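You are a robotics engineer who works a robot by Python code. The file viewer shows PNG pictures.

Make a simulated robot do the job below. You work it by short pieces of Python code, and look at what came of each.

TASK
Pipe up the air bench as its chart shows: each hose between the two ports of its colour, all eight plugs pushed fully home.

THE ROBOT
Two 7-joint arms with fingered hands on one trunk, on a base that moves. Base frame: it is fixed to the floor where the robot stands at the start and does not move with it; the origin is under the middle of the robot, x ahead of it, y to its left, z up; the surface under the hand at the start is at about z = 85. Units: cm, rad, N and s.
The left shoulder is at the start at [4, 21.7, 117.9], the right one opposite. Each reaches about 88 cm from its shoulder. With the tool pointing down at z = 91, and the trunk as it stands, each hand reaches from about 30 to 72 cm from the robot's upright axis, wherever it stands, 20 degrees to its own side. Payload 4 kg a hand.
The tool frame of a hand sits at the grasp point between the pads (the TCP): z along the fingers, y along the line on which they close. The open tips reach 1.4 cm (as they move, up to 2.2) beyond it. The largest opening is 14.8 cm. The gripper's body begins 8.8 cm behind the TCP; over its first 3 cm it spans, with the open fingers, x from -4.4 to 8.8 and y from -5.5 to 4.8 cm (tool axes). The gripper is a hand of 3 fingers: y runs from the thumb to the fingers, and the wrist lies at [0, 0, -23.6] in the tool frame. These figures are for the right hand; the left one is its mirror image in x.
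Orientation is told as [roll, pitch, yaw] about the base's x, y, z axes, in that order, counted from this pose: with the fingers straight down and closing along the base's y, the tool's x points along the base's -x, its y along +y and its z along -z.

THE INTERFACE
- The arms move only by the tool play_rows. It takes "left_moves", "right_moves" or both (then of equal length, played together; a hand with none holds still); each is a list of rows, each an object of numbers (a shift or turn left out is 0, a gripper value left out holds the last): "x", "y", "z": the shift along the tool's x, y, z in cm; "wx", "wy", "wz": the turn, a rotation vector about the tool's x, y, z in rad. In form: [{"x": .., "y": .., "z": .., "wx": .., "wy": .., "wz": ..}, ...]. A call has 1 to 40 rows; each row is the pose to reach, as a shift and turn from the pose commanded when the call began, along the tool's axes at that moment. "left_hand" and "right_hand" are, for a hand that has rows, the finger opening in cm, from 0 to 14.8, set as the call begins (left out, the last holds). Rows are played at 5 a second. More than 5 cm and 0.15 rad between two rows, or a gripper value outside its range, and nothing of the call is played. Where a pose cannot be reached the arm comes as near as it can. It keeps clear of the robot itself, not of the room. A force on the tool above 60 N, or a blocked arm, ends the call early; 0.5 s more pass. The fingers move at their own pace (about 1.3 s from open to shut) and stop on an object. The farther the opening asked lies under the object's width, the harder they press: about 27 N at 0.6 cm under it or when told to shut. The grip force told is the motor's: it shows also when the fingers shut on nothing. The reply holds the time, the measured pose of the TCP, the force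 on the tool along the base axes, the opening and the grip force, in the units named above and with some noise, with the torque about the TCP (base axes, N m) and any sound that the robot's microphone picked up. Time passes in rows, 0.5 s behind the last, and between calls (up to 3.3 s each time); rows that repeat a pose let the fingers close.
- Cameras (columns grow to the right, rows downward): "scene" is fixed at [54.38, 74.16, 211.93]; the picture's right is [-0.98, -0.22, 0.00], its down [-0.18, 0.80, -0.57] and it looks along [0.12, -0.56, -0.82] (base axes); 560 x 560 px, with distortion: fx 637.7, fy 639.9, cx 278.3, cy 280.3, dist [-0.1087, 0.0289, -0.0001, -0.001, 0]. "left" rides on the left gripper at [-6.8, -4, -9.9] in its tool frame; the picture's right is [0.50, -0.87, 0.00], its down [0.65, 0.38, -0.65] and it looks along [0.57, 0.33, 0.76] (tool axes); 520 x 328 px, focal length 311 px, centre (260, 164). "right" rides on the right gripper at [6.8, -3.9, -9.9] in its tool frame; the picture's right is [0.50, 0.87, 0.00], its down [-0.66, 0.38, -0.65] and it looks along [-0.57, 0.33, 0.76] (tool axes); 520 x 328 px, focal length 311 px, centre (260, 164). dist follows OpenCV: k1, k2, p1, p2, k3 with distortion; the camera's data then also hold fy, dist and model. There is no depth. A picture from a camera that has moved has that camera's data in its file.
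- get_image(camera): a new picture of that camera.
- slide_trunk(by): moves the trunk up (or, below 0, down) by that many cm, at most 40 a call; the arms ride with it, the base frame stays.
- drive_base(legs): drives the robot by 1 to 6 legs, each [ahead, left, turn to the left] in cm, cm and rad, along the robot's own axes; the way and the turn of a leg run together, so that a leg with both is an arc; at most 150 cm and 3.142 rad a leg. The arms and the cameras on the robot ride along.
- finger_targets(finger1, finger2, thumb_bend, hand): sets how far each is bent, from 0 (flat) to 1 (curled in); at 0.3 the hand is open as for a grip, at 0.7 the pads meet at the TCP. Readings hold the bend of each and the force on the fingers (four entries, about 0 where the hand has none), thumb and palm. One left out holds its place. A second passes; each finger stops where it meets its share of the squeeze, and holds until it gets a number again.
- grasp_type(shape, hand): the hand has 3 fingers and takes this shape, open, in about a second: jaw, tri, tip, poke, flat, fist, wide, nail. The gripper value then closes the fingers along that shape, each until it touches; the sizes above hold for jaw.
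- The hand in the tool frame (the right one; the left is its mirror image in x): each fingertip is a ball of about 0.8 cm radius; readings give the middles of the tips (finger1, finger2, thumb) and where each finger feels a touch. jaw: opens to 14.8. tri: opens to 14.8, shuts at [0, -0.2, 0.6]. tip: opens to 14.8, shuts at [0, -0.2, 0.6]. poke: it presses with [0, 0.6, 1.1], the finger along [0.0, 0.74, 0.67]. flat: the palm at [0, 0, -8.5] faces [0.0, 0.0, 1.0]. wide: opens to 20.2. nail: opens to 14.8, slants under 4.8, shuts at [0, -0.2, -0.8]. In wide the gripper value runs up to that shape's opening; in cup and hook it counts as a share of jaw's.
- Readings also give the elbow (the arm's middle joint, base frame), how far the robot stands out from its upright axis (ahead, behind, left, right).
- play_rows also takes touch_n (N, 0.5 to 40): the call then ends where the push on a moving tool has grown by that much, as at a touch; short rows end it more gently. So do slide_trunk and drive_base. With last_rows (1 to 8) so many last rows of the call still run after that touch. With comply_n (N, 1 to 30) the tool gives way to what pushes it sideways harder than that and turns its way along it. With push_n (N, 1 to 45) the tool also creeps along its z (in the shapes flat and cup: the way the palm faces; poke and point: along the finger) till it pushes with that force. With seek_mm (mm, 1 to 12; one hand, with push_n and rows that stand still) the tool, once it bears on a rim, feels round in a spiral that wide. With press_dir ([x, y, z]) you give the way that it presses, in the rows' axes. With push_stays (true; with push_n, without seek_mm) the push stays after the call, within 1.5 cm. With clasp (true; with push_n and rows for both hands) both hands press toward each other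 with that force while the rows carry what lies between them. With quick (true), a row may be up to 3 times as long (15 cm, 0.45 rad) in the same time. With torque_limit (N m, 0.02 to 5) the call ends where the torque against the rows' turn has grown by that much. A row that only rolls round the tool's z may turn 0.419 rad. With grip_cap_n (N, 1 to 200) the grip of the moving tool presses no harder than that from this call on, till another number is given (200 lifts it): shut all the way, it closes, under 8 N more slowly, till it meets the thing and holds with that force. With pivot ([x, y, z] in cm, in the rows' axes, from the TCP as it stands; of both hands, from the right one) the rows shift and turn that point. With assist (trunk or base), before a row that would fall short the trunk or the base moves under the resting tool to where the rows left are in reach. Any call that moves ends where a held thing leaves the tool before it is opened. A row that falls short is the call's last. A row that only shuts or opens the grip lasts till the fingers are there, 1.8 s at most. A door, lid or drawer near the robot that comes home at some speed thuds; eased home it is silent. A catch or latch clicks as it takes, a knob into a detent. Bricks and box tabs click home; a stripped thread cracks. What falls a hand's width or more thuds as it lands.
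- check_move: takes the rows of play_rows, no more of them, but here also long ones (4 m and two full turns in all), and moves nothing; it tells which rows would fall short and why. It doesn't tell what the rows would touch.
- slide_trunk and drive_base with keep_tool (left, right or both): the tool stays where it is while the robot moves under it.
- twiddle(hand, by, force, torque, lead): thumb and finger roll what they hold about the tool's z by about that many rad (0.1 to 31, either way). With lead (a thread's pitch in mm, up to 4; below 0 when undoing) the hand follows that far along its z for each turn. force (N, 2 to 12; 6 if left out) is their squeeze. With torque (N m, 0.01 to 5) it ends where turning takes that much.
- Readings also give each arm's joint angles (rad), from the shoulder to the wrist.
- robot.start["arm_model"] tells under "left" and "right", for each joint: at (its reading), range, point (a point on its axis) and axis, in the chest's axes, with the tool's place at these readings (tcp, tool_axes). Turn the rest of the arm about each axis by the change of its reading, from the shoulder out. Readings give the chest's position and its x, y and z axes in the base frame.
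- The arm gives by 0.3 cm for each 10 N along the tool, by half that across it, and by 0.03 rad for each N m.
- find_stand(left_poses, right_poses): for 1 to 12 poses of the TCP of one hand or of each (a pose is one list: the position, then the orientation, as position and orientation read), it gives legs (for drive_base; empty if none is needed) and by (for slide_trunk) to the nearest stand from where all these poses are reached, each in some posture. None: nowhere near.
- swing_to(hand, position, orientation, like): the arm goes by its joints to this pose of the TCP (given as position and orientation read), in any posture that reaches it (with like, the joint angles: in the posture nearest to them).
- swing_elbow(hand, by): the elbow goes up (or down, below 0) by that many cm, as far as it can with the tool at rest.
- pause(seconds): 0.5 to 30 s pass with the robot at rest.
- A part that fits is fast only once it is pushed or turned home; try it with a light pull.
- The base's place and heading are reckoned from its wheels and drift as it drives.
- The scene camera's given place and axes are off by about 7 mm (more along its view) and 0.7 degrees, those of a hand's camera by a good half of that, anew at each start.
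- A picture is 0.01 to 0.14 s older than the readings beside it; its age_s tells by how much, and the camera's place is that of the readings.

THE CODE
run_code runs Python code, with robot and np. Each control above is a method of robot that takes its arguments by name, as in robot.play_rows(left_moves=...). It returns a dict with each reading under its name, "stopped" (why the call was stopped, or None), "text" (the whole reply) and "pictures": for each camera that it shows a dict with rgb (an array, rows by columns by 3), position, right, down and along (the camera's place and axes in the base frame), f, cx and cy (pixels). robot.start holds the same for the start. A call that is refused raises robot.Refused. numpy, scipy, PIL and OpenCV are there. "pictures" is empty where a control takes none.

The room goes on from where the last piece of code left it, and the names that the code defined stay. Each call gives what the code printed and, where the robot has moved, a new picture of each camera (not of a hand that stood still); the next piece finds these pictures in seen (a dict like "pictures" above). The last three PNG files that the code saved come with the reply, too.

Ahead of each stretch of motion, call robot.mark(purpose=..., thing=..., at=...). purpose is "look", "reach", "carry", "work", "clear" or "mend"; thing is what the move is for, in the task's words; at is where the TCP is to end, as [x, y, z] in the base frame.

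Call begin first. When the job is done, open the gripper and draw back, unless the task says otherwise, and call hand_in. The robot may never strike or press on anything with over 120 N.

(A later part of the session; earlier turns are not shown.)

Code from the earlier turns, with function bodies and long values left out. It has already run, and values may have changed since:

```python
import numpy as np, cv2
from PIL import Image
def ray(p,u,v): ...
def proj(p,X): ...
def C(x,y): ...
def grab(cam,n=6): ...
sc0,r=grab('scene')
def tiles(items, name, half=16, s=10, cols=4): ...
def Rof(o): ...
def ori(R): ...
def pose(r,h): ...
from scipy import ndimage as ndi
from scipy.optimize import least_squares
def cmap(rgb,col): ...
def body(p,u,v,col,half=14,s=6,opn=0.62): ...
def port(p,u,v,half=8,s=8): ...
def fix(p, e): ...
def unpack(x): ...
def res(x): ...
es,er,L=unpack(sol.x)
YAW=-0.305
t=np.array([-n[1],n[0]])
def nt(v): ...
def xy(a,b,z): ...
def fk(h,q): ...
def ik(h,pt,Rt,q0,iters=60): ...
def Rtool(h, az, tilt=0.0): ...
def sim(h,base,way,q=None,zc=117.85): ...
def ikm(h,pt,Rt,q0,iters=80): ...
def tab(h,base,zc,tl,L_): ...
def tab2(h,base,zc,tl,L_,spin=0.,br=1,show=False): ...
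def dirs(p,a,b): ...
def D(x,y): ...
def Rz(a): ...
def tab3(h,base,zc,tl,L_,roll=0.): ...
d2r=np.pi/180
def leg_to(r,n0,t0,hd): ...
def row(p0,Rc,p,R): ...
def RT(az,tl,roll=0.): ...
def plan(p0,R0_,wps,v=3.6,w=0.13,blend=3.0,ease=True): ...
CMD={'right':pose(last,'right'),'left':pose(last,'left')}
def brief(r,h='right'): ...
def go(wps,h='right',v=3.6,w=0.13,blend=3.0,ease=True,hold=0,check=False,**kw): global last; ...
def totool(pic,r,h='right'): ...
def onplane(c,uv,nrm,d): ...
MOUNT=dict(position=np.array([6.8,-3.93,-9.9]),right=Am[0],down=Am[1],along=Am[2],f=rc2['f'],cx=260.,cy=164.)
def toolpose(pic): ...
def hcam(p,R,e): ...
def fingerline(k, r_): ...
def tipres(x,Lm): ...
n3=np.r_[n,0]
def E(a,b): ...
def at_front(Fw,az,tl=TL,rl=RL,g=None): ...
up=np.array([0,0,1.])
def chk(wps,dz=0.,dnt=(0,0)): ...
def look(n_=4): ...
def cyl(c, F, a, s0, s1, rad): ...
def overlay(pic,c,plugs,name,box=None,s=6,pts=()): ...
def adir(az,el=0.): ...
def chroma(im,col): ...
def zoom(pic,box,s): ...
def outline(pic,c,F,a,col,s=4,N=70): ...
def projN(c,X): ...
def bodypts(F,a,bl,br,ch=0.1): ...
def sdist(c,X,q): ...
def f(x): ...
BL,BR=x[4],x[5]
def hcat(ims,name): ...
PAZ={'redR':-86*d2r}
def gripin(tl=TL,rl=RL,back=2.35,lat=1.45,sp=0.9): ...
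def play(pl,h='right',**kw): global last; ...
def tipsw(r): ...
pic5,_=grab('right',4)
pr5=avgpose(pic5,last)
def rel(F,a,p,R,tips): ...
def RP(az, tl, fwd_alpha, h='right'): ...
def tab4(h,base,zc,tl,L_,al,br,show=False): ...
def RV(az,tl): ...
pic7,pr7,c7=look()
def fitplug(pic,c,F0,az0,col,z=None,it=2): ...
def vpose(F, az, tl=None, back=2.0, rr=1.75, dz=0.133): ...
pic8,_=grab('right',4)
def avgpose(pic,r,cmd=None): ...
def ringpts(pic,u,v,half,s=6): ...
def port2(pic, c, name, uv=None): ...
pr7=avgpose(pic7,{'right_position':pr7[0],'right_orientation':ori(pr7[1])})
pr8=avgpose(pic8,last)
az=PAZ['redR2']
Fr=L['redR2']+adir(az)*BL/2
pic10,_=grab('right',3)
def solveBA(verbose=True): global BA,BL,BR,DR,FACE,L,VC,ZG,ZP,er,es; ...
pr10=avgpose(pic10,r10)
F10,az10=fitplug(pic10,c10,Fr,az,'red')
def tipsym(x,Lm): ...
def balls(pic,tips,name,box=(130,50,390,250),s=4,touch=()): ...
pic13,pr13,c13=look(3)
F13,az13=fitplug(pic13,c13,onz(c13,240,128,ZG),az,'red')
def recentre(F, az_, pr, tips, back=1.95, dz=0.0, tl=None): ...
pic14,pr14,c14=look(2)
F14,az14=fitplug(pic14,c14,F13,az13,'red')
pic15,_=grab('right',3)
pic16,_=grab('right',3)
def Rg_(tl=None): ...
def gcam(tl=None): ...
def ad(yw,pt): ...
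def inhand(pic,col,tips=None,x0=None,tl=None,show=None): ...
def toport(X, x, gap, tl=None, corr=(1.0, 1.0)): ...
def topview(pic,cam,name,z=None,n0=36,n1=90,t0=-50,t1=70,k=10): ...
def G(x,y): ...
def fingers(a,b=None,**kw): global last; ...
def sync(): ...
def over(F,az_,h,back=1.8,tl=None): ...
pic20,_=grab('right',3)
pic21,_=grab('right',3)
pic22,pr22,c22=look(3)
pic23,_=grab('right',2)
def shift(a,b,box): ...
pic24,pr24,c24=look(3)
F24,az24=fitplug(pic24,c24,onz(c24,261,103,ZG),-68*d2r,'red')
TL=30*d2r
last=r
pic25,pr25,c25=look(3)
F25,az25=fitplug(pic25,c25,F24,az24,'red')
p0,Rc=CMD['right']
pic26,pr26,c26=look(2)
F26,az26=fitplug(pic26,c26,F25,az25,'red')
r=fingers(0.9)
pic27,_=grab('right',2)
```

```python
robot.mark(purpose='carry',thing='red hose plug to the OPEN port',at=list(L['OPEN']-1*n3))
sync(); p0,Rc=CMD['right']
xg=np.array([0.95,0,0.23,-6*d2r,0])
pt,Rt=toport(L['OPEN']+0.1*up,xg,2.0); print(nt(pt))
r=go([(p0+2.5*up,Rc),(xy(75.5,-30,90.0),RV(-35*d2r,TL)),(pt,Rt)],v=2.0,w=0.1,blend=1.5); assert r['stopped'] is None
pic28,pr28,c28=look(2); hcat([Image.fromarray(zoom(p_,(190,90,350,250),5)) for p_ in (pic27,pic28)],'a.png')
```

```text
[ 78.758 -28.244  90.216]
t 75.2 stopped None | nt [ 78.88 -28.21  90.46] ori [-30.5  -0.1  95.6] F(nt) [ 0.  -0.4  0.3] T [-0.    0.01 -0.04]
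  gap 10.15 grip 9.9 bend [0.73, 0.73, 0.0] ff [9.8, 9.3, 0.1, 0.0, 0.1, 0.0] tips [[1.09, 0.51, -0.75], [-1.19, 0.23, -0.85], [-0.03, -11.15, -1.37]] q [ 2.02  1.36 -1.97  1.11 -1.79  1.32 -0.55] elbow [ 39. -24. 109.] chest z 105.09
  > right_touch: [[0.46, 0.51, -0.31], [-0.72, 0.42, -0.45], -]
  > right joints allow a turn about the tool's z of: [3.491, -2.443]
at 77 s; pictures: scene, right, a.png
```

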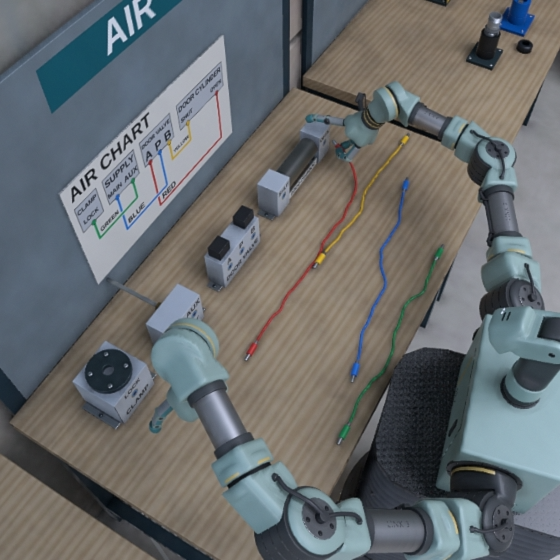

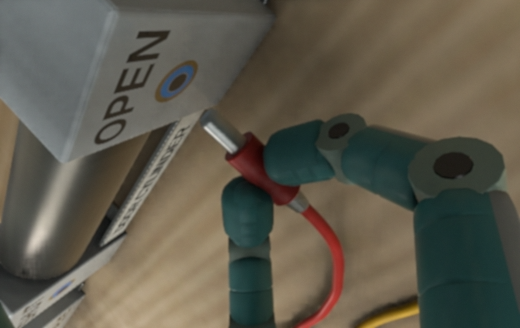

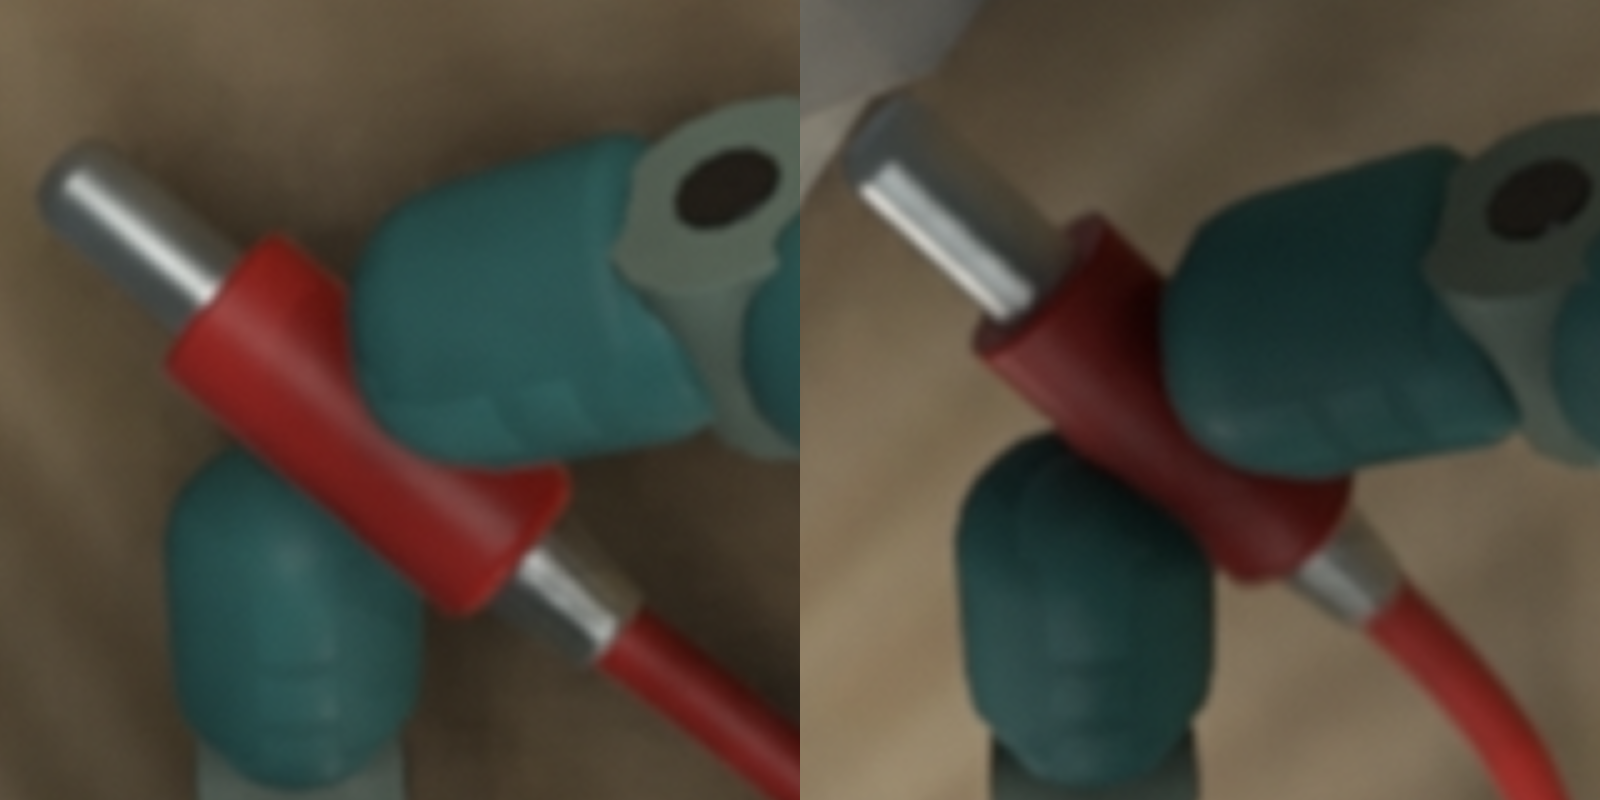

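```python
SH=dict(BL=2.9,BR=0.667,ch=0.07,NL=1.5,NR=0.35,nc=0.15,FL=0.85,F0=0.47,F1=0.36)
TH2=np.linspace(0,2*np.pi,72,endpoint=False)
def parts(sh):
    g=lambda *k:[sh[i] for i in k]; bl,br,ch,nl,nr,nc,fl,f0,f1=g('BL','BR','ch','NL','NR','nc','FL','F0','F1')
    return [[(0,br-ch),(-0.3*ch,br-0.3*ch),(-ch,br),(-bl+ch,br),(-bl+0.3*ch,br-0.3*ch),(-bl,br-ch)],[(0,nr),(nl-nc,nr),(nl-0.3*nc,nr-0.3*nc),(nl,nr-nc)],[(-bl,f0),(-bl-fl,f1)]]
def cloud(F,a,prof):
    b=np.cross(a,[0.3,0.2,0.9]); b/=np.linalg.norm(b); d=np.cross(a,b); ring=np.outer(np.cos(TH2),b)+np.outer(np.sin(TH2),d)
    return np.vstack([F+a*s_+rad*ring for s_,rad in prof])
def edges(pic,c,F,a,sh,rng=3.0,step=1.2,extra=None):
    rgb=pic['rgb'].astype(np.float32); out=[]
    H=[cv2.convexHull(projN(c,cloud(F,a,pf)).astype(np.float32))[:,0].astype(float) for pf in parts(sh)]
    ax=(c['position']-F)@a; occ={0:([1] if ax>0 else [])+([2] if ax<-sh['BL'] else []),1:[0] if ax<=0 else [],2:[0] if ax>=-sh['BL'] else []}
    hb=projN(c,np.array([F-a*(sh['BL']+sh['FL']),F-a*(sh['BL']+sh['FL']+0.5)])); sc_=c['f']/((F-c['position'])@c['along'])
    for k,h in enumerate(H):
        hh=np.vstack([h,h[:1]]); cum=np.r_[0,np.cumsum(np.linalg.norm(np.diff(hh,axis=0),axis=1))]; ss=np.arange(0,cum[-1],step)
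        ip=lambda s_:np.c_[np.interp(s_%cum[-1],cum,hh[:,0]),np.interp(s_%cum[-1],cum,hh[:,1])]
        q=ip(ss); tg=ip(ss+0.7)-ip(ss-0.7); tg/=np.linalg.norm(tg,axis=1)[:,None]; nr=np.c_[tg[:,1],-tg[:,0]]; nr*=np.sign(((q-h.mean(0))*nr).sum(1))[:,None]
        for p_,n_,t_ in zip(q,nr,tg):
            if any(cv2.pointPolygonTest(H[j].astype(np.float32),tuple(map(float,p_)),True)>-2.0 for j in occ[k]): continue
            if k==2 and np.linalg.norm(p_-hb[0])<sc_*0.33: continue
            u=np.arange(-rng-2,rng+2.01,0.25); P_=p_+u[:,None,None]*n_+np.array([-0.6,0,0.6])[None,:,None]*t_
            pr=cv2.remap(rgb,P_[...,0].astype(np.float32),P_[...,1].astype(np.float32),cv2.INTER_CUBIC).mean(1)
            i0=len(u)//2; ins=pr[i0-10:i0-5].mean(0); outc=pr[i0+6:i0+11].mean(0)
            teal=lambda v:(v[1]>1.15*v[0]+3)&(v[2]>1.1*v[0]+3)&(v[2]<1.25*v[1])&(v[1]<1.35*v[2])
            if teal(ins) or teal(outc) or teal(pr[min(len(u)-1,i0+14)]): continue
            dv=outc-ins
            if k>0: dv=dv-0.8*dv.mean()*np.ones(3)*(0 if np.abs(dv).max()>35 and False else 1)
            if np.linalg.norm(dv)<(10 if k==0 else 5): continue
            g=np.gradient(ndi.gaussian_filter1d(pr@dv/np.linalg.norm(dv),2)); g[np.abs(u)>rng]=0; j=int(np.argmax(g))
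            if abs(u[j])>=rng-0.1: continue
            w=np.clip(g-0.5*g[j],0,None)*(np.abs(u-u[j])<=1.5); out.append((k,p_+n_*(w@u/w.sum())))
    return [np.array([p_ for kk,p_ in out if kk==k]).reshape(-1,2) for k in range(3)]
def eres(c,F,a,sh,E,w=(1,0.5,0.4)):
    return np.concatenate([w[k]*sdist(c,cloud(F,a,pf),E[k]) for k,pf in enumerate(parts(sh)) if len(E[k])])
def draw(pic,c,F,a,sh,E,box=None,s=6,pts=()):
    if box is None:
        u,v=proj(c,F-a*1.1); box=(int(u)-72,int(v)-72,int(u)+72,int(v)+72)
    im=np.clip(255*(zoom(pic,box,s)/255.)**0.7,0,255).astype(np.uint8); T=lambda q:((q-np.array(box[:2]))*s-0.5).round().astype(np.int32)
    for pf in parts(sh): cv2.polylines(im,[cv2.convexHull(T(projN(c,cloud(F,a,pf))))],True,(0,255,255),1,cv2.LINE_AA)
    for q in E:
        for p_ in T(q): cv2.circle(im,(int(p_[0]),int(p_[1])),2,(255,255,0),-1)
    for X in pts:
        q=T(proj(c,X)); cv2.drawMarker(im,(int(q[0]),int(q[1])),(255,0,255),cv2.MARKER_CROSS,14,1)
    return Image.fromarray(im)
cal=[(pic10,hcam(*pr10,er),F10,az10),(pic13,c13,F13,az13),(pic14,c14,F14,az14),(pic24,c24,F24,az24),(pic26,c26,F26,az26),(pic8,hcam(*pr8,er),Fr,az),(pic7,hcam(*pr7,er),Fr,az),(pic5,hcam(*pr5,er),L['redR']+adir(PAZ['redR'])*BL/2,PAZ['redR'])]
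st=[]
for pc,c_,F_,a_ in cal:
    F_,a_=fitplug(pc,c_,F_,a_,'red'); st.append([*F_,a_])
st=np.array(st); keys=list(SH)
for it in range(3):
    Es=[edges(pc,c_,x[:3],adir(x[3]),SH,rng=3.0 if it==0 else 2.0) for (pc,c_,_,_),x in zip(cal,st)]
    def f(z):
        sh=dict(zip(keys,z[:9])); xs=z[9:].reshape(-1,4)
        return np.concatenate([eres(c_,x[:3],adir(x[3]),sh,E)/0.3 for (pc,c_,_,_),x,E in zip(cal,xs,Es)]+[(xs[:,2]-ZG)/0.02])
    so_=least_squares(f,np.r_[[SH[k] for k in keys],st.ravel()],loss='soft_l1',max_nfev=8); SH=dict(zip(keys,so_.x[:9])); st=so_.x[9:].reshape(-1,4)
print({k:round(v,3) for k,v in SH.items()},st[:,2]-ZG,np.median(np.abs(so_.fun))*0.3)
hcat([draw(cal[i][0],cal[i][1],st[i,:3],adir(st[i,3]),SH,Es[i],s=5) for i in (2,4)],'a.png')
def fit5(pic,c,x0,prior=None,its=(4.0,3.0,2.0,2.0)):
    x=np.array(x0,float)
    for rg_ in its:
        E=edges(pic,c,x[:3],ad(*x[3:]),SH,rng=rg_)
        f=lambda x:np.r_[eres(c,x[:3],ad(*x[3:]),SH,E)/0.3,prior(x) if prior else []]
        so_=least_squares(f,x,loss='soft_l1',max_nfev=15); x=so_.x
    return x,E,np.median(np.abs(so_.fun))*0.3
for (pc,c_,_,_),x in zip(cal,st):
    y,E,rs=fit5(pc,c_,[*x[:3],x[3]+YAW,0]); print('dz',round(y[2]-ZG,2),'dyaw',round((y[3]-x[3]-YAW)/d2r,1),'pitch',round(y[4]/d2r,1),[len(e_) for e_ in E],round(rs,2))
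```

```text
plug front [74.41 -6.87 85.65] az -85.9 res 0.12
plug front [74.4  -7.2  85.65] az -82.0 res 0.2
plug front [74.52 -7.26 85.65] az -82.6 res 0.12
plug front [ 73.7  -30.66  85.65] az -69.5 res 0.14
plug front [ 73.61 -30.81  85.65] az -69.3 res 0.2
plug front [74.4  -7.02 85.65] az -85.7 res 0.13
plug front [74.44 -6.93 85.65] az -86.0 res 0.19
plug front [72.06 -8.09 85.65] az -86.7 res 0.33
{'BL': np.float64(2.871), 'BR': np.float64(0.679), 'ch': np.float64(0.086), 'NL': np.float64(1.528), 'NR': np.float64(0.379), 'nc': np.float64(0.114), 'FL': np.float64(0.869), 'F0': np.float64(0.47), 'F1': np.float64(0.353)} [ 0.029 -0.022  0.076  0.062 -0.018 -0.034 -0.056  0.041] 0.19479069331530177
dz 0.04 dyaw 0.2 pitch -0.3 [141, 51, 50] 0.21
dz -0.02 dyaw -0.2 pitch 0.3 [106, 55, 59] 0.17
dz 0.09 dyaw -0.4 pitch 0.6 [141, 52, 34] 0.19
dz 0.11 dyaw -0.3 pitch 0.5 [149, 60, 29] 0.21
dz 0.02 dyaw -1.2 pitch 1.7 [142, 75, 18] 0.26
dz -0.1 dyaw -0.2 pitch 0.6 [108, 36, 41] 0.21
dz -0.09 dyaw -0.6 pitch 0.8 [121, 28, 57] 0.13
dz 0.04 dyaw -0.2 pitch 0.4 [114, 21, 67] 0.12
at 77 s; pictures: a.png
```

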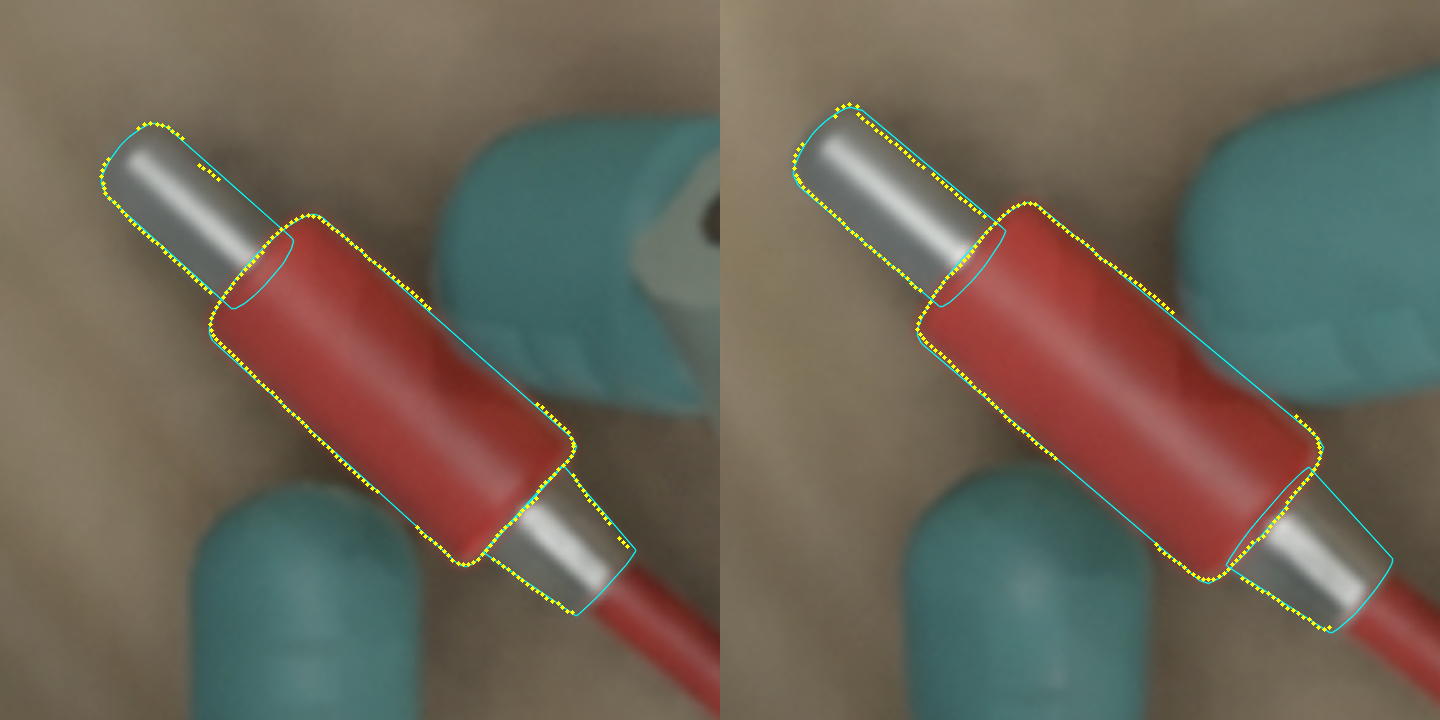

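```python
NL=SH['NL']
pic29,pr29,c29=look(4); sc29,_=grab('scene',4)
cg=gcam()
def pinch_prior(tips):
    m=Rg_()@np.mean(np.array(tips)[:2],0)+np.array([0,0,-0.33])
    def pr(x):
        a=ad(*x[3:]); d=m-x[:3]; return (d-a*(d@a))/0.2
    return pr,m
def held(pic,tips,x0=None,multi=False):
    pr,m=pinch_prior(tips); cg=gcam(); best=[]
    starts=[x0] if x0 is not None else []
    if multi or x0 is None:
        for yw,pt in ((0,0),(-10,10),(-15,20),(10,10),(15,20),(-20,10),(0,20)):
            a=ad(yw*d2r,pt*d2r); starts.append([*(m+1.65*a),yw*d2r,pt*d2r])
    for s_ in starts:
        try: x,E,rs=fit5(pic,cg,s_,pr,its=(6.,4.,3.,2.,2.))
        except Exception as ex: continue
        good=(np.abs(eres(cg,x[:3],ad(*x[3:]),SH,E,w=(1,1,1)))<0.5).sum(); best.append((good,x,E))
    best.sort(key=lambda b:-b[0])
    for g,x,E in best[:3]: print(' good',g,'front',x[:3].round(2),'yaw,pitch',(x[3:]/d2r).round(1),'tip',(x[:3]+NL*ad(*x[3:])).round(2),'pinch behind',round((x[:3]-m)@ad(*x[3:]),2),'off',(pr(x)*0.2).round(2))
    return best[0][1],best[0][2]
x27,E27=held(pic27,[[1.12,0.27,-0.77],[-1.2,0.33,-0.81]],[0.95,0,0.23,0,0])
x28,E28=held(pic28,last['right_fingertips'])
x29,E29=held(pic29,last['right_fingertips'],x28)
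hcat([draw(pic27,cg,x27[:3],ad(*x27[3:]),SH,E27,s=5),draw(pic29,cg,x29[:3],ad(*x29[3:]),SH,E29,s=5)],'a.png')
uv,X,rad=port2(pic29,c29,'OPEN'); print(uv,proj(c29,L['OPEN']),nt(X),rad)
def world(x,pr):
    Rw=pr[1]@Rg_().T; return pr[0]+Rw@x[:3],Rw@ad(*x[3:])
Fw,aw=world(x29,pr29); an_=nt(aw); print('tip',nt(Fw+NL*aw),'yaw,pitch',np.degrees([np.arctan2(an_[1],an_[0]),np.arcsin(an_[2])]))
s=fix(sc0,es); u,v=proj(s,Fw); overlay(sc29,s,[(Fw,aw)],'b.png',box=(int(u)-25,int(v)-25,int(u)+25,int(v)+25),s=14,pts=[L['OPEN']])
```

```text
good 172 front [ 1.02 -0.02  0.37] yaw,pitch [-1.8  4.5] tip [ 2.54 -0.06  0.48] pinch behind 1.68 off [ 0.    0.   -0.03]
 good 172 front [ 0.96 -0.41  0.61] yaw,pitch [-18.8  21.7] tip [ 2.31 -0.87  1.17] pinch behind 1.78 off [-0.12 -0.07  0.23]
 good 116 front [ 0.91 -0.56  0.8 ] yaw,pitch [-14.7  17.9] tip [ 2.32 -0.93  1.27] pinch behind 1.84 off [ 0.06  0.16 -0.06]
 good 112 front [ 0.93 -0.5   0.72] yaw,pitch [-15.7  17.5] tip [ 2.33 -0.89  1.18] pinch behind 1.82 off [0.02 0.08 0.  ]
 good 149 front [ 0.99 -0.48  0.58] yaw,pitch [-21.6  24.5] tip [ 2.29 -0.99  1.21] pinch behind 1.8 off [-0.19 -0.07  0.34]
[176.953  81.355] [180.411  85.383] [ 83.203 -28.444  90.731] 0.7549202682144343
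tip [ 81.228 -29.01   91.652] yaw,pitch [-16.12   24.938]
at 78 s; pictures: a.png, b.png
```

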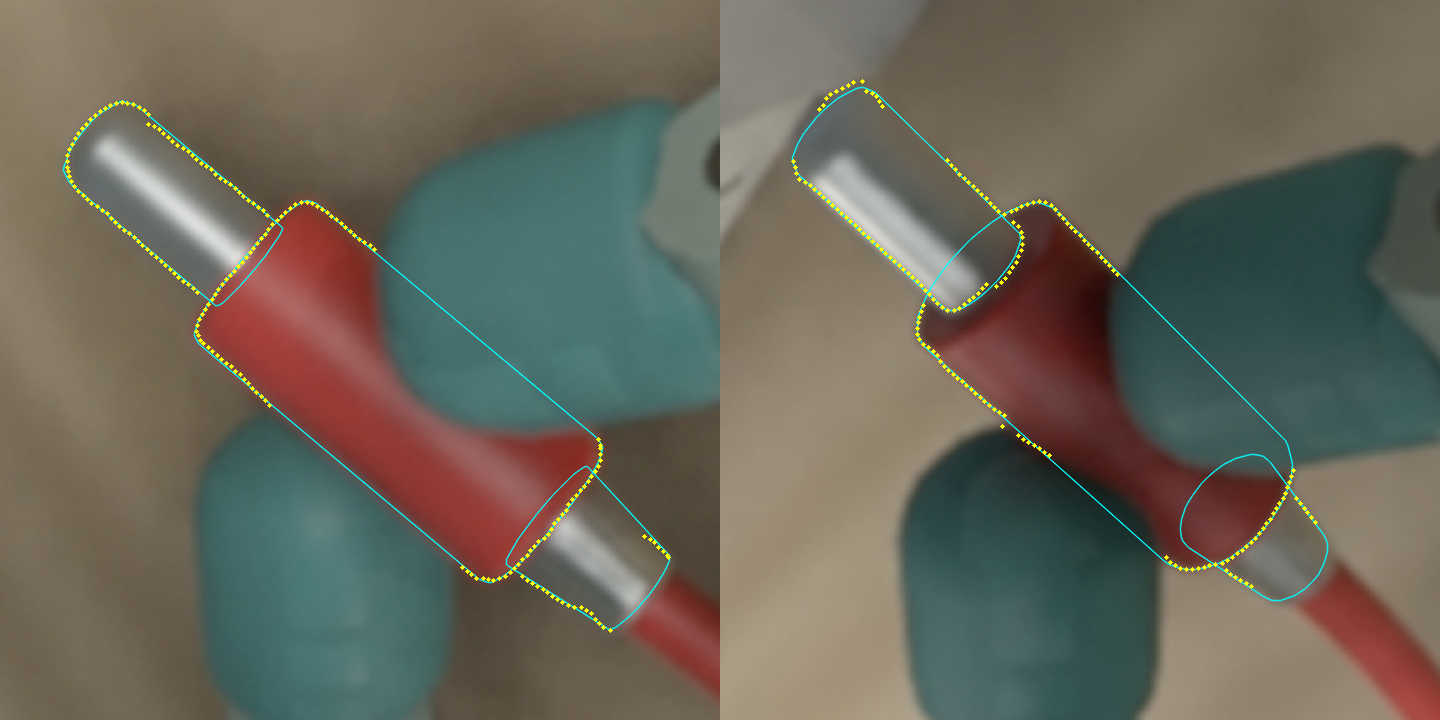

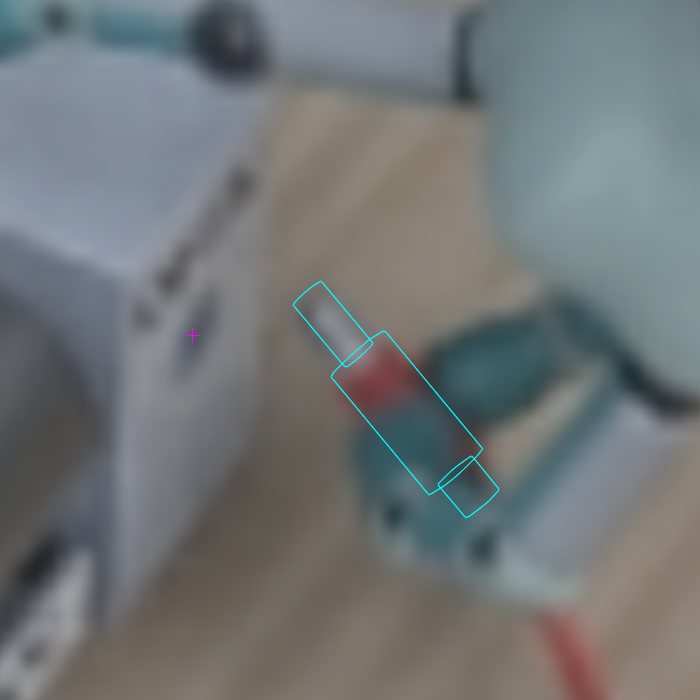

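```python
solveBA()
def porthere(pic,c,name):
    uv,X,rad=port2(pic,c,name); o,d=ray(c,*uv); Xp=o+d*((L[name]-o)@d); print(name,'seen',nt(Xp).round(2),'map',nt(L[name]).round(2),'ring',round(rad,2)); return Xp
def angs(aw):
    a=nt(aw); return np.degrees([np.arctan2(a[1],a[0])-FACE[1],np.arcsin(a[2])])
def place_tip(x,Xtip,hy,tl):
    R=RV(hy,tl); Rw=R@Rg_().T; return Xtip-Rw@(x[:3]+NL*ad(*x[3:])),R
def state(name,x0,n_=2,show='a.png'):
    global pic,pr,cc,xh,Xp,Eh
    pic,pr,cc=look(n_); xh,Eh=held(pic,last['right_fingertips'],x0); Xp=porthere(pic,cc,name)
    Fw,aw=world(xh,pr); print('tip-port (n,t,z)',nt(Fw+NL*aw-Xp).round(2),'plug yaw,pitch',angs(aw).round(1))
    if show: draw(pic,cc,Fw,aw,SH,Eh,pts=[Xp]).save(show)
c29=hcam(*pr29,er); Xp=porthere(pic29,c29,'OPEN'); ct=fix(MOUNT,er)
x29,_=held(pic29,last['right_fingertips'],x29)
xp=x29.copy(); m=x29[:3]-1.8*ad(*x29[3:]); xp[3]-=3*d2r; xp[4]+=3*d2r; xp[:3]=m+1.8*ad(*xp[3:])
CMD['right']=pr29
pt,Rt=place_tip(xp,Xp-0.5*n3,13*d2r,25*d2r); print(nt(pt),nt(pt+Rt@np.array([0,-11.1,-1.37])))
robot.mark(purpose='work',thing='red hose plug into the OPEN port',at=list(pt+2*n3))
r=go([(pt,Rt)],v=1.0,w=0.06); assert r['stopped'] is None
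state('OPEN',xp)
```

```text
cost 42.4 n 627 maxres 1.6 
er [ 0.087 -0.488  0.874  0.003 -0.002  0.002] +- [0.036 0.061 0.096 0.001 0.002 0.002] 
zport,zplug,face,dyaw,tipoff,df,BL,BR [90.387 85.684 83.294 -0.001 -0.048 -0.     2.894  0.67 ] +- [0.073 0.066 0.061 0.002 0.215 0.001 0.019 0.005] 
drift [[-0.205, 0.017, -0.003], [0.0, 0.0, -0.0]] 
view shifts [[0.03, 0.03, 0.02], [0.03, 0.03, 0.0], [-0.05, -0.1, -0.0], [0.01, 0.04, 0.02], [0.08, 0.04, -0.03], [-0.03, -0.06, 0.09], [0.01, 0.07, -0.09], [-0.04, -0.01, -0.06]]
{'SHUT': [83.29, -6.29, 90.39], 'B': [83.3, 8.53, 90.39], 'P': [83.3, 13.7, 90.39], 'A': [83.3, 18.91, 90.39], 'AUX': [83.31, 33.74, 90.39], 'MAIN': [83.32, 39.76, 90.39], 'LOCK': [83.32, 55.77, 90.39], 'OPEN': [83.28, -28.24, 90.39]}
OPEN seen [ 83.34 -28.21  90.44] map [ 83.28 -28.24  90.39] ring 0.77
 good 149 front [ 0.97 -0.46  0.59] yaw,pitch [-21.5  24.4] tip [ 2.27 -0.97  1.22] pinch behind 1.77 off [-0.19 -0.08  0.32]
[ 80.405 -27.657  89.247] [ 89.643 -25.524  95.179]
t 79.6 stopped None | nt [ 80.49 -27.61  89.14] ori [-24.7  -0.2 103. ] F(nt) [ 0.1 -0.1  0. ] T [-0.01  0.02 -0.02]
  gap 10.24 grip 8.6 bend [0.72, 0.74, 0.0] ff [9.7, 9.1, 0.0, 0.0, 0.0, 0.0] tips [[1.09, 0.51, -0.75], [-1.03, 0.12, -0.99], [-0.03, -11.15, -1.37]] q [ 1.96  1.2  -2.02  0.84 -1.63  1.42 -0.86] elbow [ 44. -21. 110.] chest z 105.08
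  > right_touch: [[0.53, 0.48, -0.34], [-0.57, 0.28, -0.74], -]
  > right joints allow a turn about the tool's z of: [3.84, -2.094]
 good 154 front [ 1.   -0.52  0.54] yaw,pitch [-23.8  24.6] tip [ 2.27 -1.08  1.18] pinch behind 1.71 off [-0.28 -0.14  0.44]
OPEN seen [ 85.98 -27.89  92.62] map [ 83.28 -28.24  90.39] ring 0.2
tip-port (n,t,z) [-2.96 -0.21 -2.5 ] plug yaw,pitch [-10.   19.7]
at 82 s; pictures: scene, right, a.png
```

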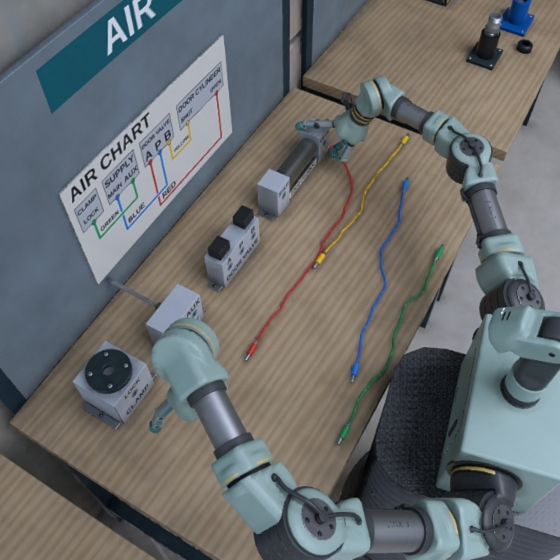

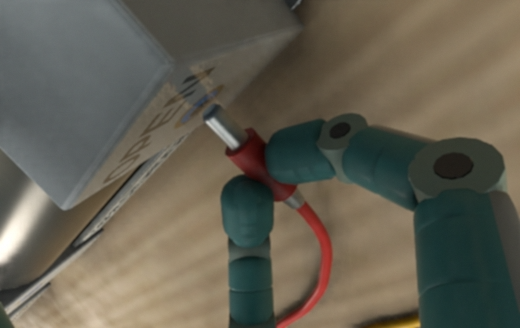

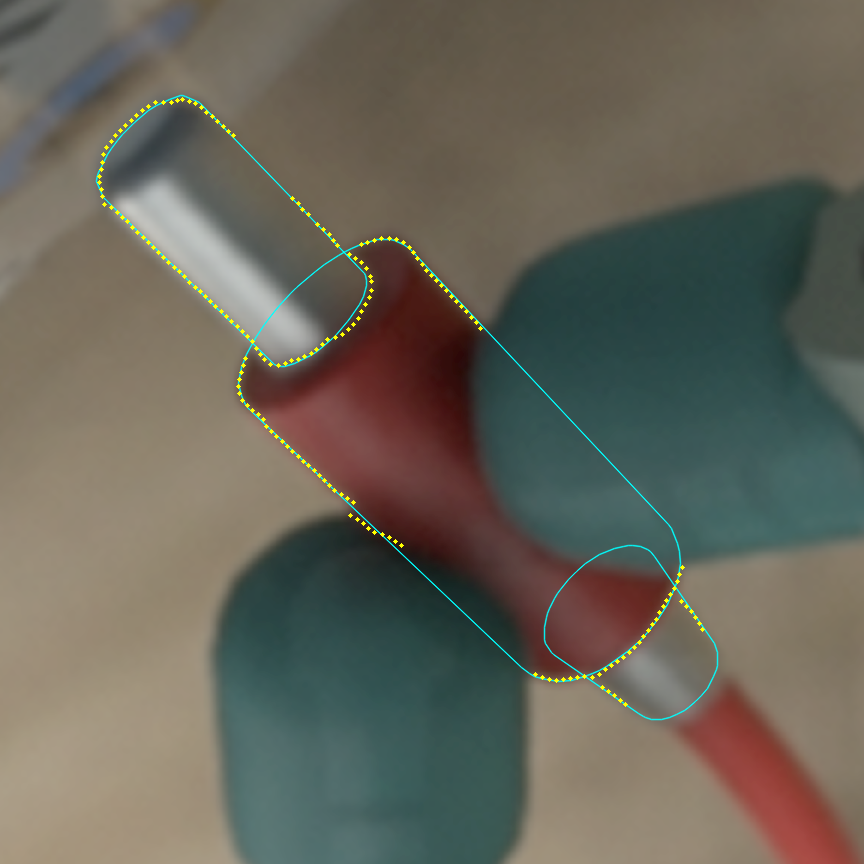

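```python
pic,pr,cc=look(3); scn,_=grab('scene',4)
def pinch_prior(tips,dz=-0.5,sig=0.4):
    m=Rg_()@np.mean(np.array(tips)[:2],0)+np.array([0,0,dz])
    def pr(x):
        a=ad(*x[3:]); d=m-x[:3]; return (d-a*(d@a))/sig
    return pr,m
xh,Eh=held(pic,last['right_fingertips'],xh)
Fw,aw=world(xh,pr); print('tip-port(map)',nt(Fw+NL*aw-L['OPEN']).round(2),angs(aw))
t3=np.r_[t,0]
ringp=[L['OPEN']+rad*(np.cos(a)*t3+np.sin(a)*up) for rad in (0.78,) for a in np.linspace(0,2*np.pi,12,endpoint=False)]
draw(pic,cc,Fw,aw,SH,Eh,box=(160,60,280,180),s=8,pts=[L['OPEN']]+ringp).save('a.png')
s=fix(sc0,es); u,v=proj(s,Fw); overlay(scn,s,[(Fw,aw)],'b.png',box=(int(u)-25,int(v)-25,int(u)+25,int(v)+25),s=14,pts=[L['OPEN']])
```

```text
good 153 front [ 1.03 -0.55  0.51] yaw,pitch [-25.1  24.6] tip [ 2.29 -1.14  1.14] pinch behind 1.8 off [-0.13 -0.09  0.17]
tip-port(map) [-0.23  0.08 -0.3 ] [-11.242  19.7  ]
at 82 s; pictures: a.png, b.png
```

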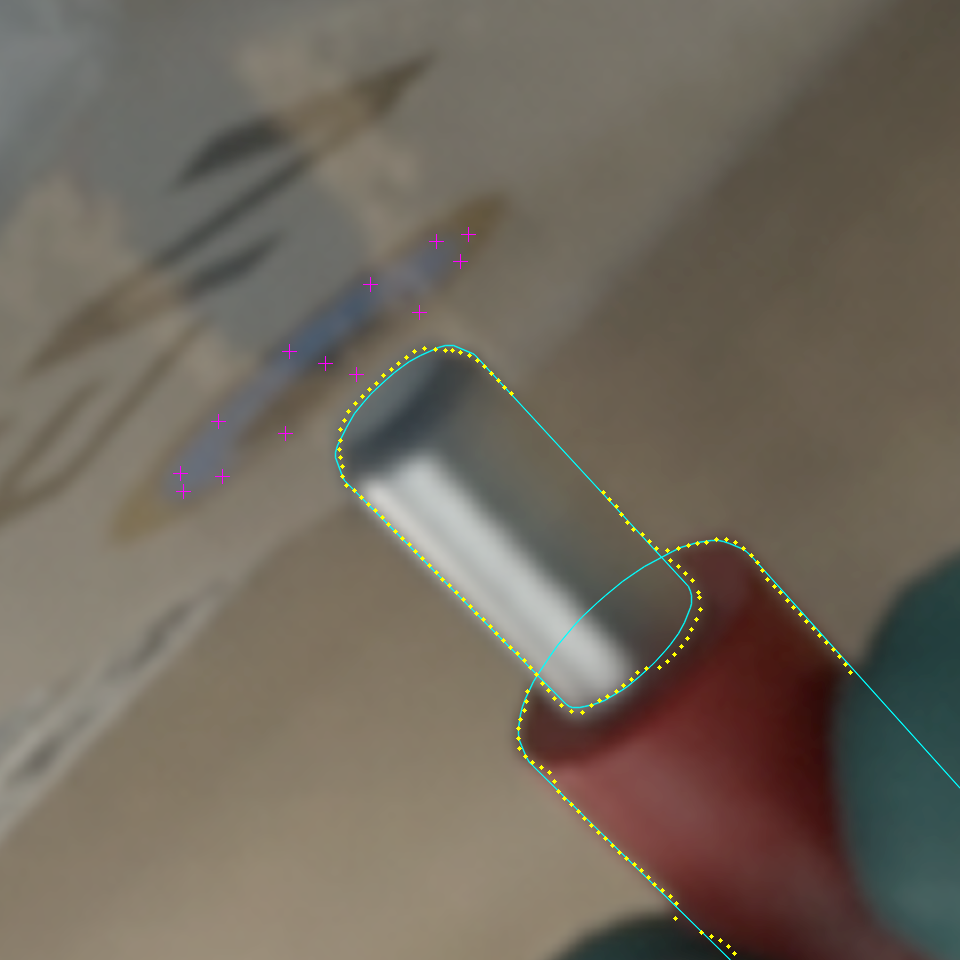

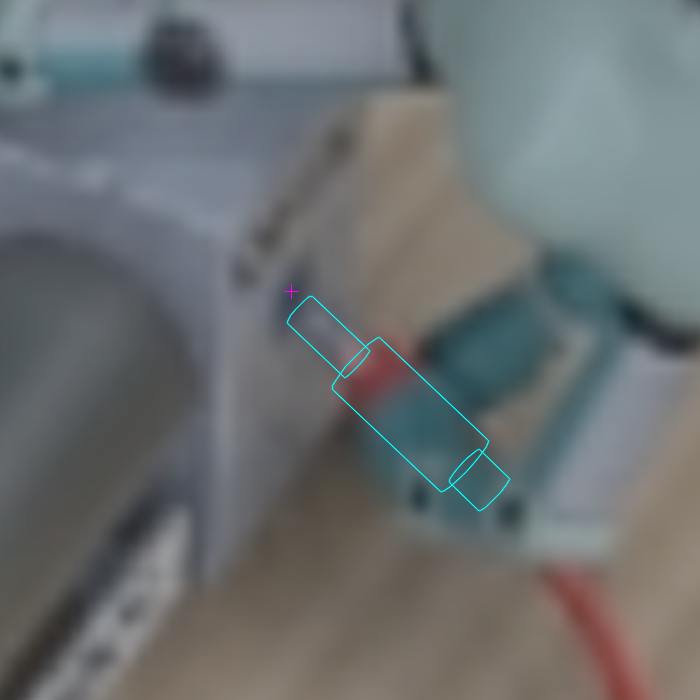

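```python
sync(); p0,Rc=CMD['right']
path=[(0.15,-0.03,0.30),(0.40,-0.03,0.33),(0.57,-0.05,0.36),(0.60,-0.20,0.64),(0.67,-0.36,0.95),(0.85,-0.50,1.20),(1.05,-0.62,1.43),(1.2,-0.62,1.43)]
r=play([(p0+xy(*d),Rc) for d in path],touch_n=9)
pic,pr,cc=look(2); Image.fromarray(zoom(pic,(170,70,330,230),5)).save('a.png')
```

```text
t 83.3 stopped stopped in row 6 (right hand): the held thing left the tool; the commanded pose is now the measured one | nt [ 81.01 -27.87  89.96] ori [-24.7  -0.1 103. ] F(nt) [ 1.1 -0.4 -0.2] T [ 0.02 -0.   -0.01]
  gap 10.04 grip 0.0 bend [0.76, 0.76, 0.0] ff [0.1, 0.1, 0.1, 0.0, 0.0, 0.0] tips [[0.53, 0.36, -0.98], [-0.57, 0.16, -1.17], [0.1, -11.11, -1.46]] q [ 1.95  1.17 -2.02  0.77 -1.61  1.44 -0.9 ] elbow [ 44. -21. 110.] chest z 105.08
  > right joints allow a turn about the tool's z of: [3.84, -2.094]
  > stopped in row 6 (right hand): the held thing left the tool; the commanded pose is now the measured one
at 83 s; pictures: scene, right, a.png
```

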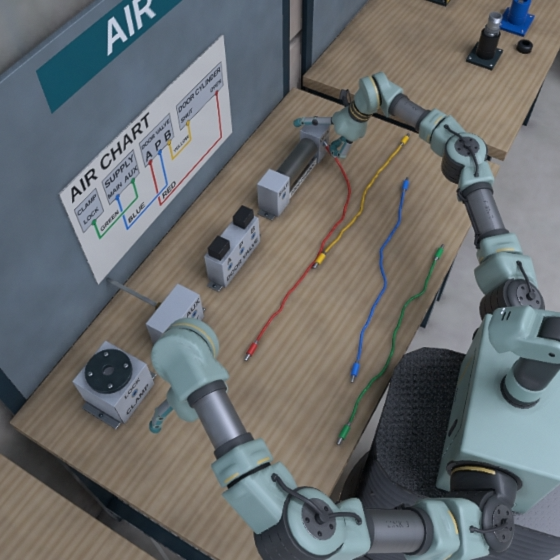

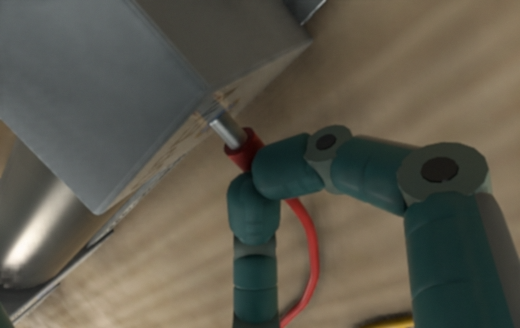

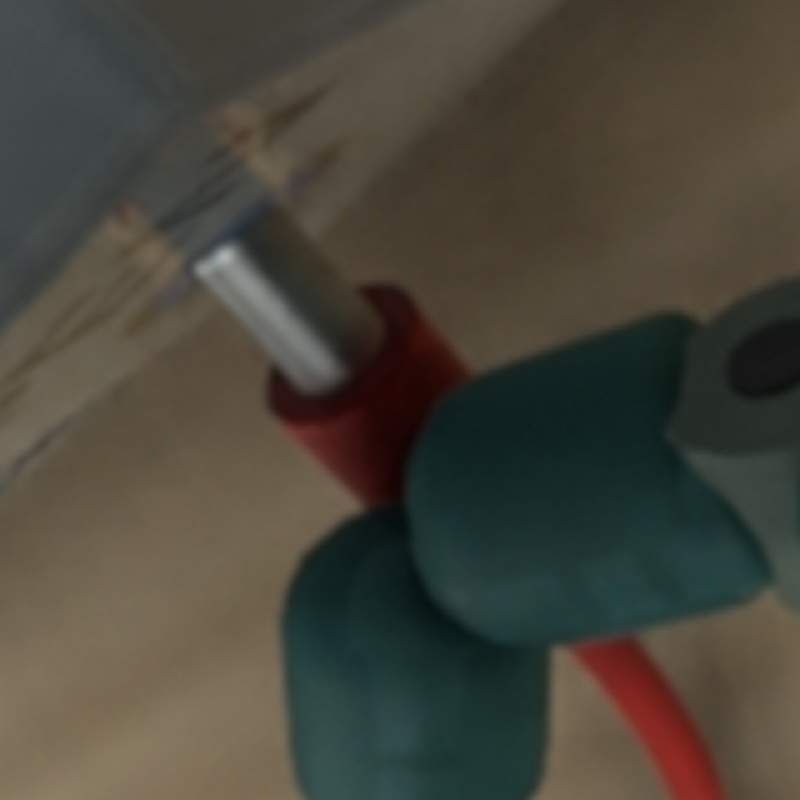

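```python
picH,prH,cH=look(4); scH,_=grab('scene',4); rH=last
TL=32*d2r
for nm,pc,tp in (('15',pic15,[[1.36,0.68,0.79],[-0.97,0.3,0.79]]),('16',pic16,[[1.45,0.87,0.73],[-0.94,0.37,0.84]]),('20',pic20,[[1.32,0.64,0.6],[-1.18,0.37,0.51]]),('21',pic21,[[1.18,0.18,0.38],[-1.06,0.13,0.44]]),('22',pic22,[[1.07,0.26,0.39],[-0.99,0.03,0.41]]),('23',pic23,[[1.07,0.26,0.39],[-0.99,0.03,0.41]])):
    print(nm); m=pinch_prior(tp,-0.35)[1]; x,E=held(pc,tp,[*(m+np.array([1.7,-0.1,0.1])),-0.1,0.08])
TL=30*d2r
best=[]
for yw,pt in ((-10,25),(-15,35),(-5,30),(-20,30)):
    a=Rz(YAW)@ad(yw*d2r,pt*d2r); x0=[*(L['OPEN']+0.1*n3-NL*a),yw*d2r+YAW,pt*d2r]
    pri=lambda x:(x[:3]+NL*ad(*x[3:])-L['OPEN']-0.1*n3)/0.12
    x,E,rs=fit5(picH,cH,x0,pri,its=(6.,4.,3.,2.,2.)); g=(np.abs(eres(cH,x[:3],ad(*x[3:]),SH,E,w=(1,1,1)))<0.5).sum(); best.append((g,x,E)); print(g,nt(x[:3]+NL*ad(*x[3:])-L['OPEN']).round(2),angs(ad(*x[3:])).round(1))
g,xH,E=max(best,key=lambda b:b[0]); FH,aH=xH[:3],ad(*xH[3:])
draw(picH,cH,FH,aH,SH,E,pts=[L['OPEN']]).save('a.png')
u,v=proj(s,FH); overlay(scH,s,[(FH,aH)],'b.png',box=(int(u)-30,int(v)-25,int(u)+30,int(v)+45),s=12,pts=[L['OPEN']])
```

```text
15
 good 163 front [ 1.73 -0.4  -1.22] yaw,pitch [-5.8  1.3] tip [ 3.25 -0.55 -1.19] pinch behind 1.75 off [ 0.    0.01 -0.08]
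16
 good 184 front [ 1.71 -0.35 -1.31] yaw,pitch [-7.5  6.2] tip [ 3.22 -0.55 -1.15] pinch behind 1.83 off [-0.01 -0.07  0.01]
20
 good 150 front [ 1.46 -0.09 -0.99] yaw,pitch [-0.6  0.9] tip [ 2.99 -0.1  -0.96] pinch behind 1.6 off [ 0.   -0.   -0.11]
21
 good 68 front [ 1.73 -0.12 -0.66] yaw,pitch [-5.1  3.9] tip [ 3.25 -0.26 -0.55] pinch behind 1.66 off [ 0.   -0.04 -0.08]
22
 good 57 front [ 1.67 -0.21 -0.41] yaw,pitch [-11.   19.6] tip [ 3.09 -0.49  0.1 ] pinch behind 1.66 off [-0.02 -0.06  0.03]
23
 good 46 front [ 1.75  0.04 -0.86] yaw,pitch [-7.4 13. ] tip [ 3.23 -0.15 -0.52] pinch behind 1.61 off [-0.05 -0.14  0.15]
74 [ 0.27  0.11 -0.04] [3.1 0.9]
35 [ 0.1   0.12 -0.01] [-19.4  38.4]
22 [ 0.06  0.49 -0.58] [-1.7 28.3]
103 [ 0.18 -0.04  0.14] [-22.1  29.5]
at 83 s; pictures: a.png, b.png
```

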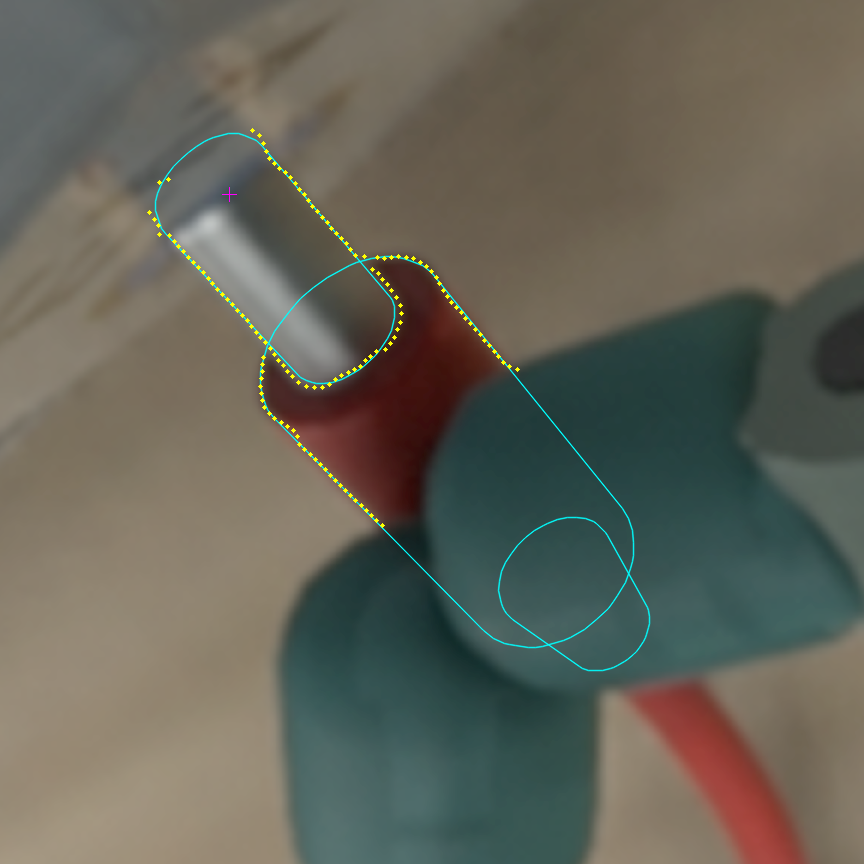

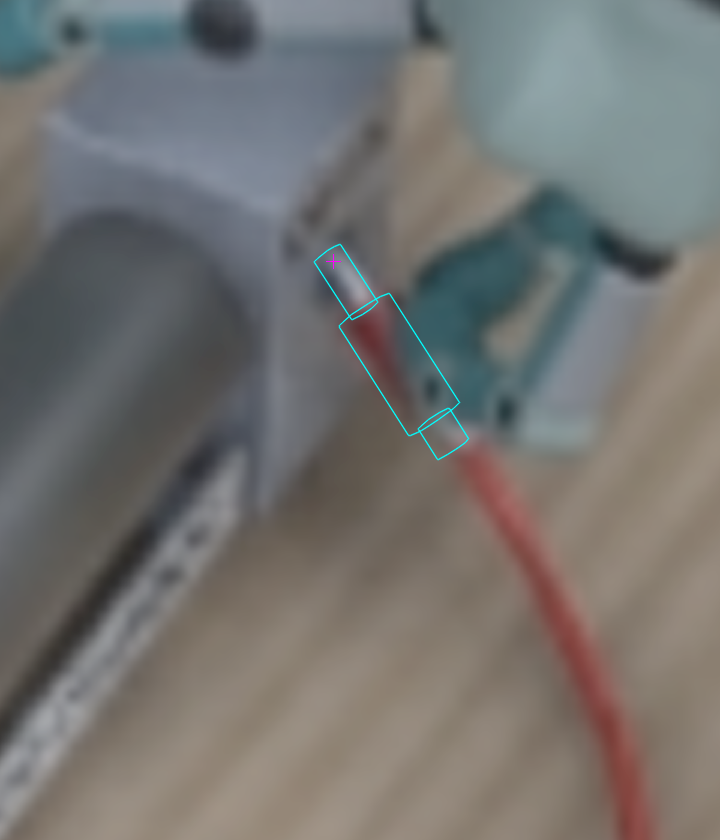

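```python
robot.mark(purpose='mend',thing='red hose plug at the OPEN port',at=list(FH-2*aH))
yH=angs(aH)[0]*d2r; lH=np.cross(up,aH); lH/=np.linalg.norm(lH); uH=np.cross(aH,lH)
TJ=np.array([0,1.03,0.6]); RH=RV(yH,42*d2r)
def onplug(h,back=2.15): return FH-back*aH+h*uH-RH@TJ,RH
sync(); p0,Rc=CMD['right']; print(nt(p0),nt(onplug(1.8)[0]),nt(onplug(-0.2)[0]))
W=[(p0+0.8*up-0.3*n3,Rc),onplug(1.8)]
go(W,check=True,v=1.0,blend=0.5)
r=go(W,v=1.0,w=0.11,blend=0.5); assert r['stopped'] is None
r=fingers(0.625)
pic,pr,cc=look(3); Xp=porthere(pic,cc,'OPEN')
pri=lambda x:(x[:3]+NL*ad(*x[3:])-Xp-0.17*n3)/0.15
xH,E,rs=fit5(pic,cc,xH,pri,its=(6.,4.,3.,2.,2.)); FH,aH=xH[:3],ad(*xH[3:]); print(nt(FH+NL*aH-Xp).round(2),angs(aH).round(1),rs); print(rel(FH,aH,*pr,r['right_fingertips']))
draw(pic,cc,FH,aH,SH,E,pts=[Xp]).save('a.png')
```

```text
[ 81.008 -27.87   89.96 ] [ 80.009 -26.871  91.422] [ 80.92  -27.242  89.681]
9 every row is in reach
right fingertips at the last pose, as now bent (base frame): [[67.1, -49.4, 91.8], [67.9, -48.5, 92.0], [73.8, -54.2, 99.9]]
t 85.6 stopped None | nt [ 80.11 -26.78  91.33] ori [-42.    0.1  67.8] F(nt) [ 0.5 -0.  -0.1] T [-0.01  0.02 -0.05]
  gap 10.04 grip 0.1 bend [0.76, 0.76, 0.0] ff [0.0, 0.1, 0.1, 0.2, 0.0, 0.1] tips [[0.53, 0.36, -0.98], [-0.57, 0.16, -1.17], [0.1, -11.11, -1.46]] q [ 2.05  1.41 -2.02  1.5  -2.33  1.22  0.45] elbow [ 37. -25. 108.] chest z 105.08
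  > right joints allow a turn about the tool's z of: [2.618, -3.491]
t 86.8 stopped None | nt [ 80.08 -26.8   91.3 ] ori [-41.9   0.1  68. ] F(nt) [ 0.2  0.3 -0.4] T [ 0.01 -0.02  0.01]
  gap 11.01 grip 0.1 bend [0.63, 0.64, 0.0] ff [0.0, 0.1, 0.0, 0.0, 0.0, 0.1] tips [[1.89, 1.09, 0.46], [-1.83, 1.05, 0.5], [0.1, -11.11, -1.46]] q [ 2.05  1.41 -2.02  1.5  -2.33  1.22  0.45] elbow [ 37. -25. 108.] chest z 105.08
  > right_mean force: [-0.12, -0.11, 0.15]
OPEN seen [ 83.32 -28.17  90.45] map [ 83.28 -28.24  90.39] ring 0.77
[ 0.24 -0.05  0.12] [-20.6  30.1] 0.2675873236729238
[[-2.399 -1.79   1.841]
 [-2.278  1.927  1.759]
 [ 9.185 -0.171  6.191]]
at 87 s; pictures: scene, right, a.png
```

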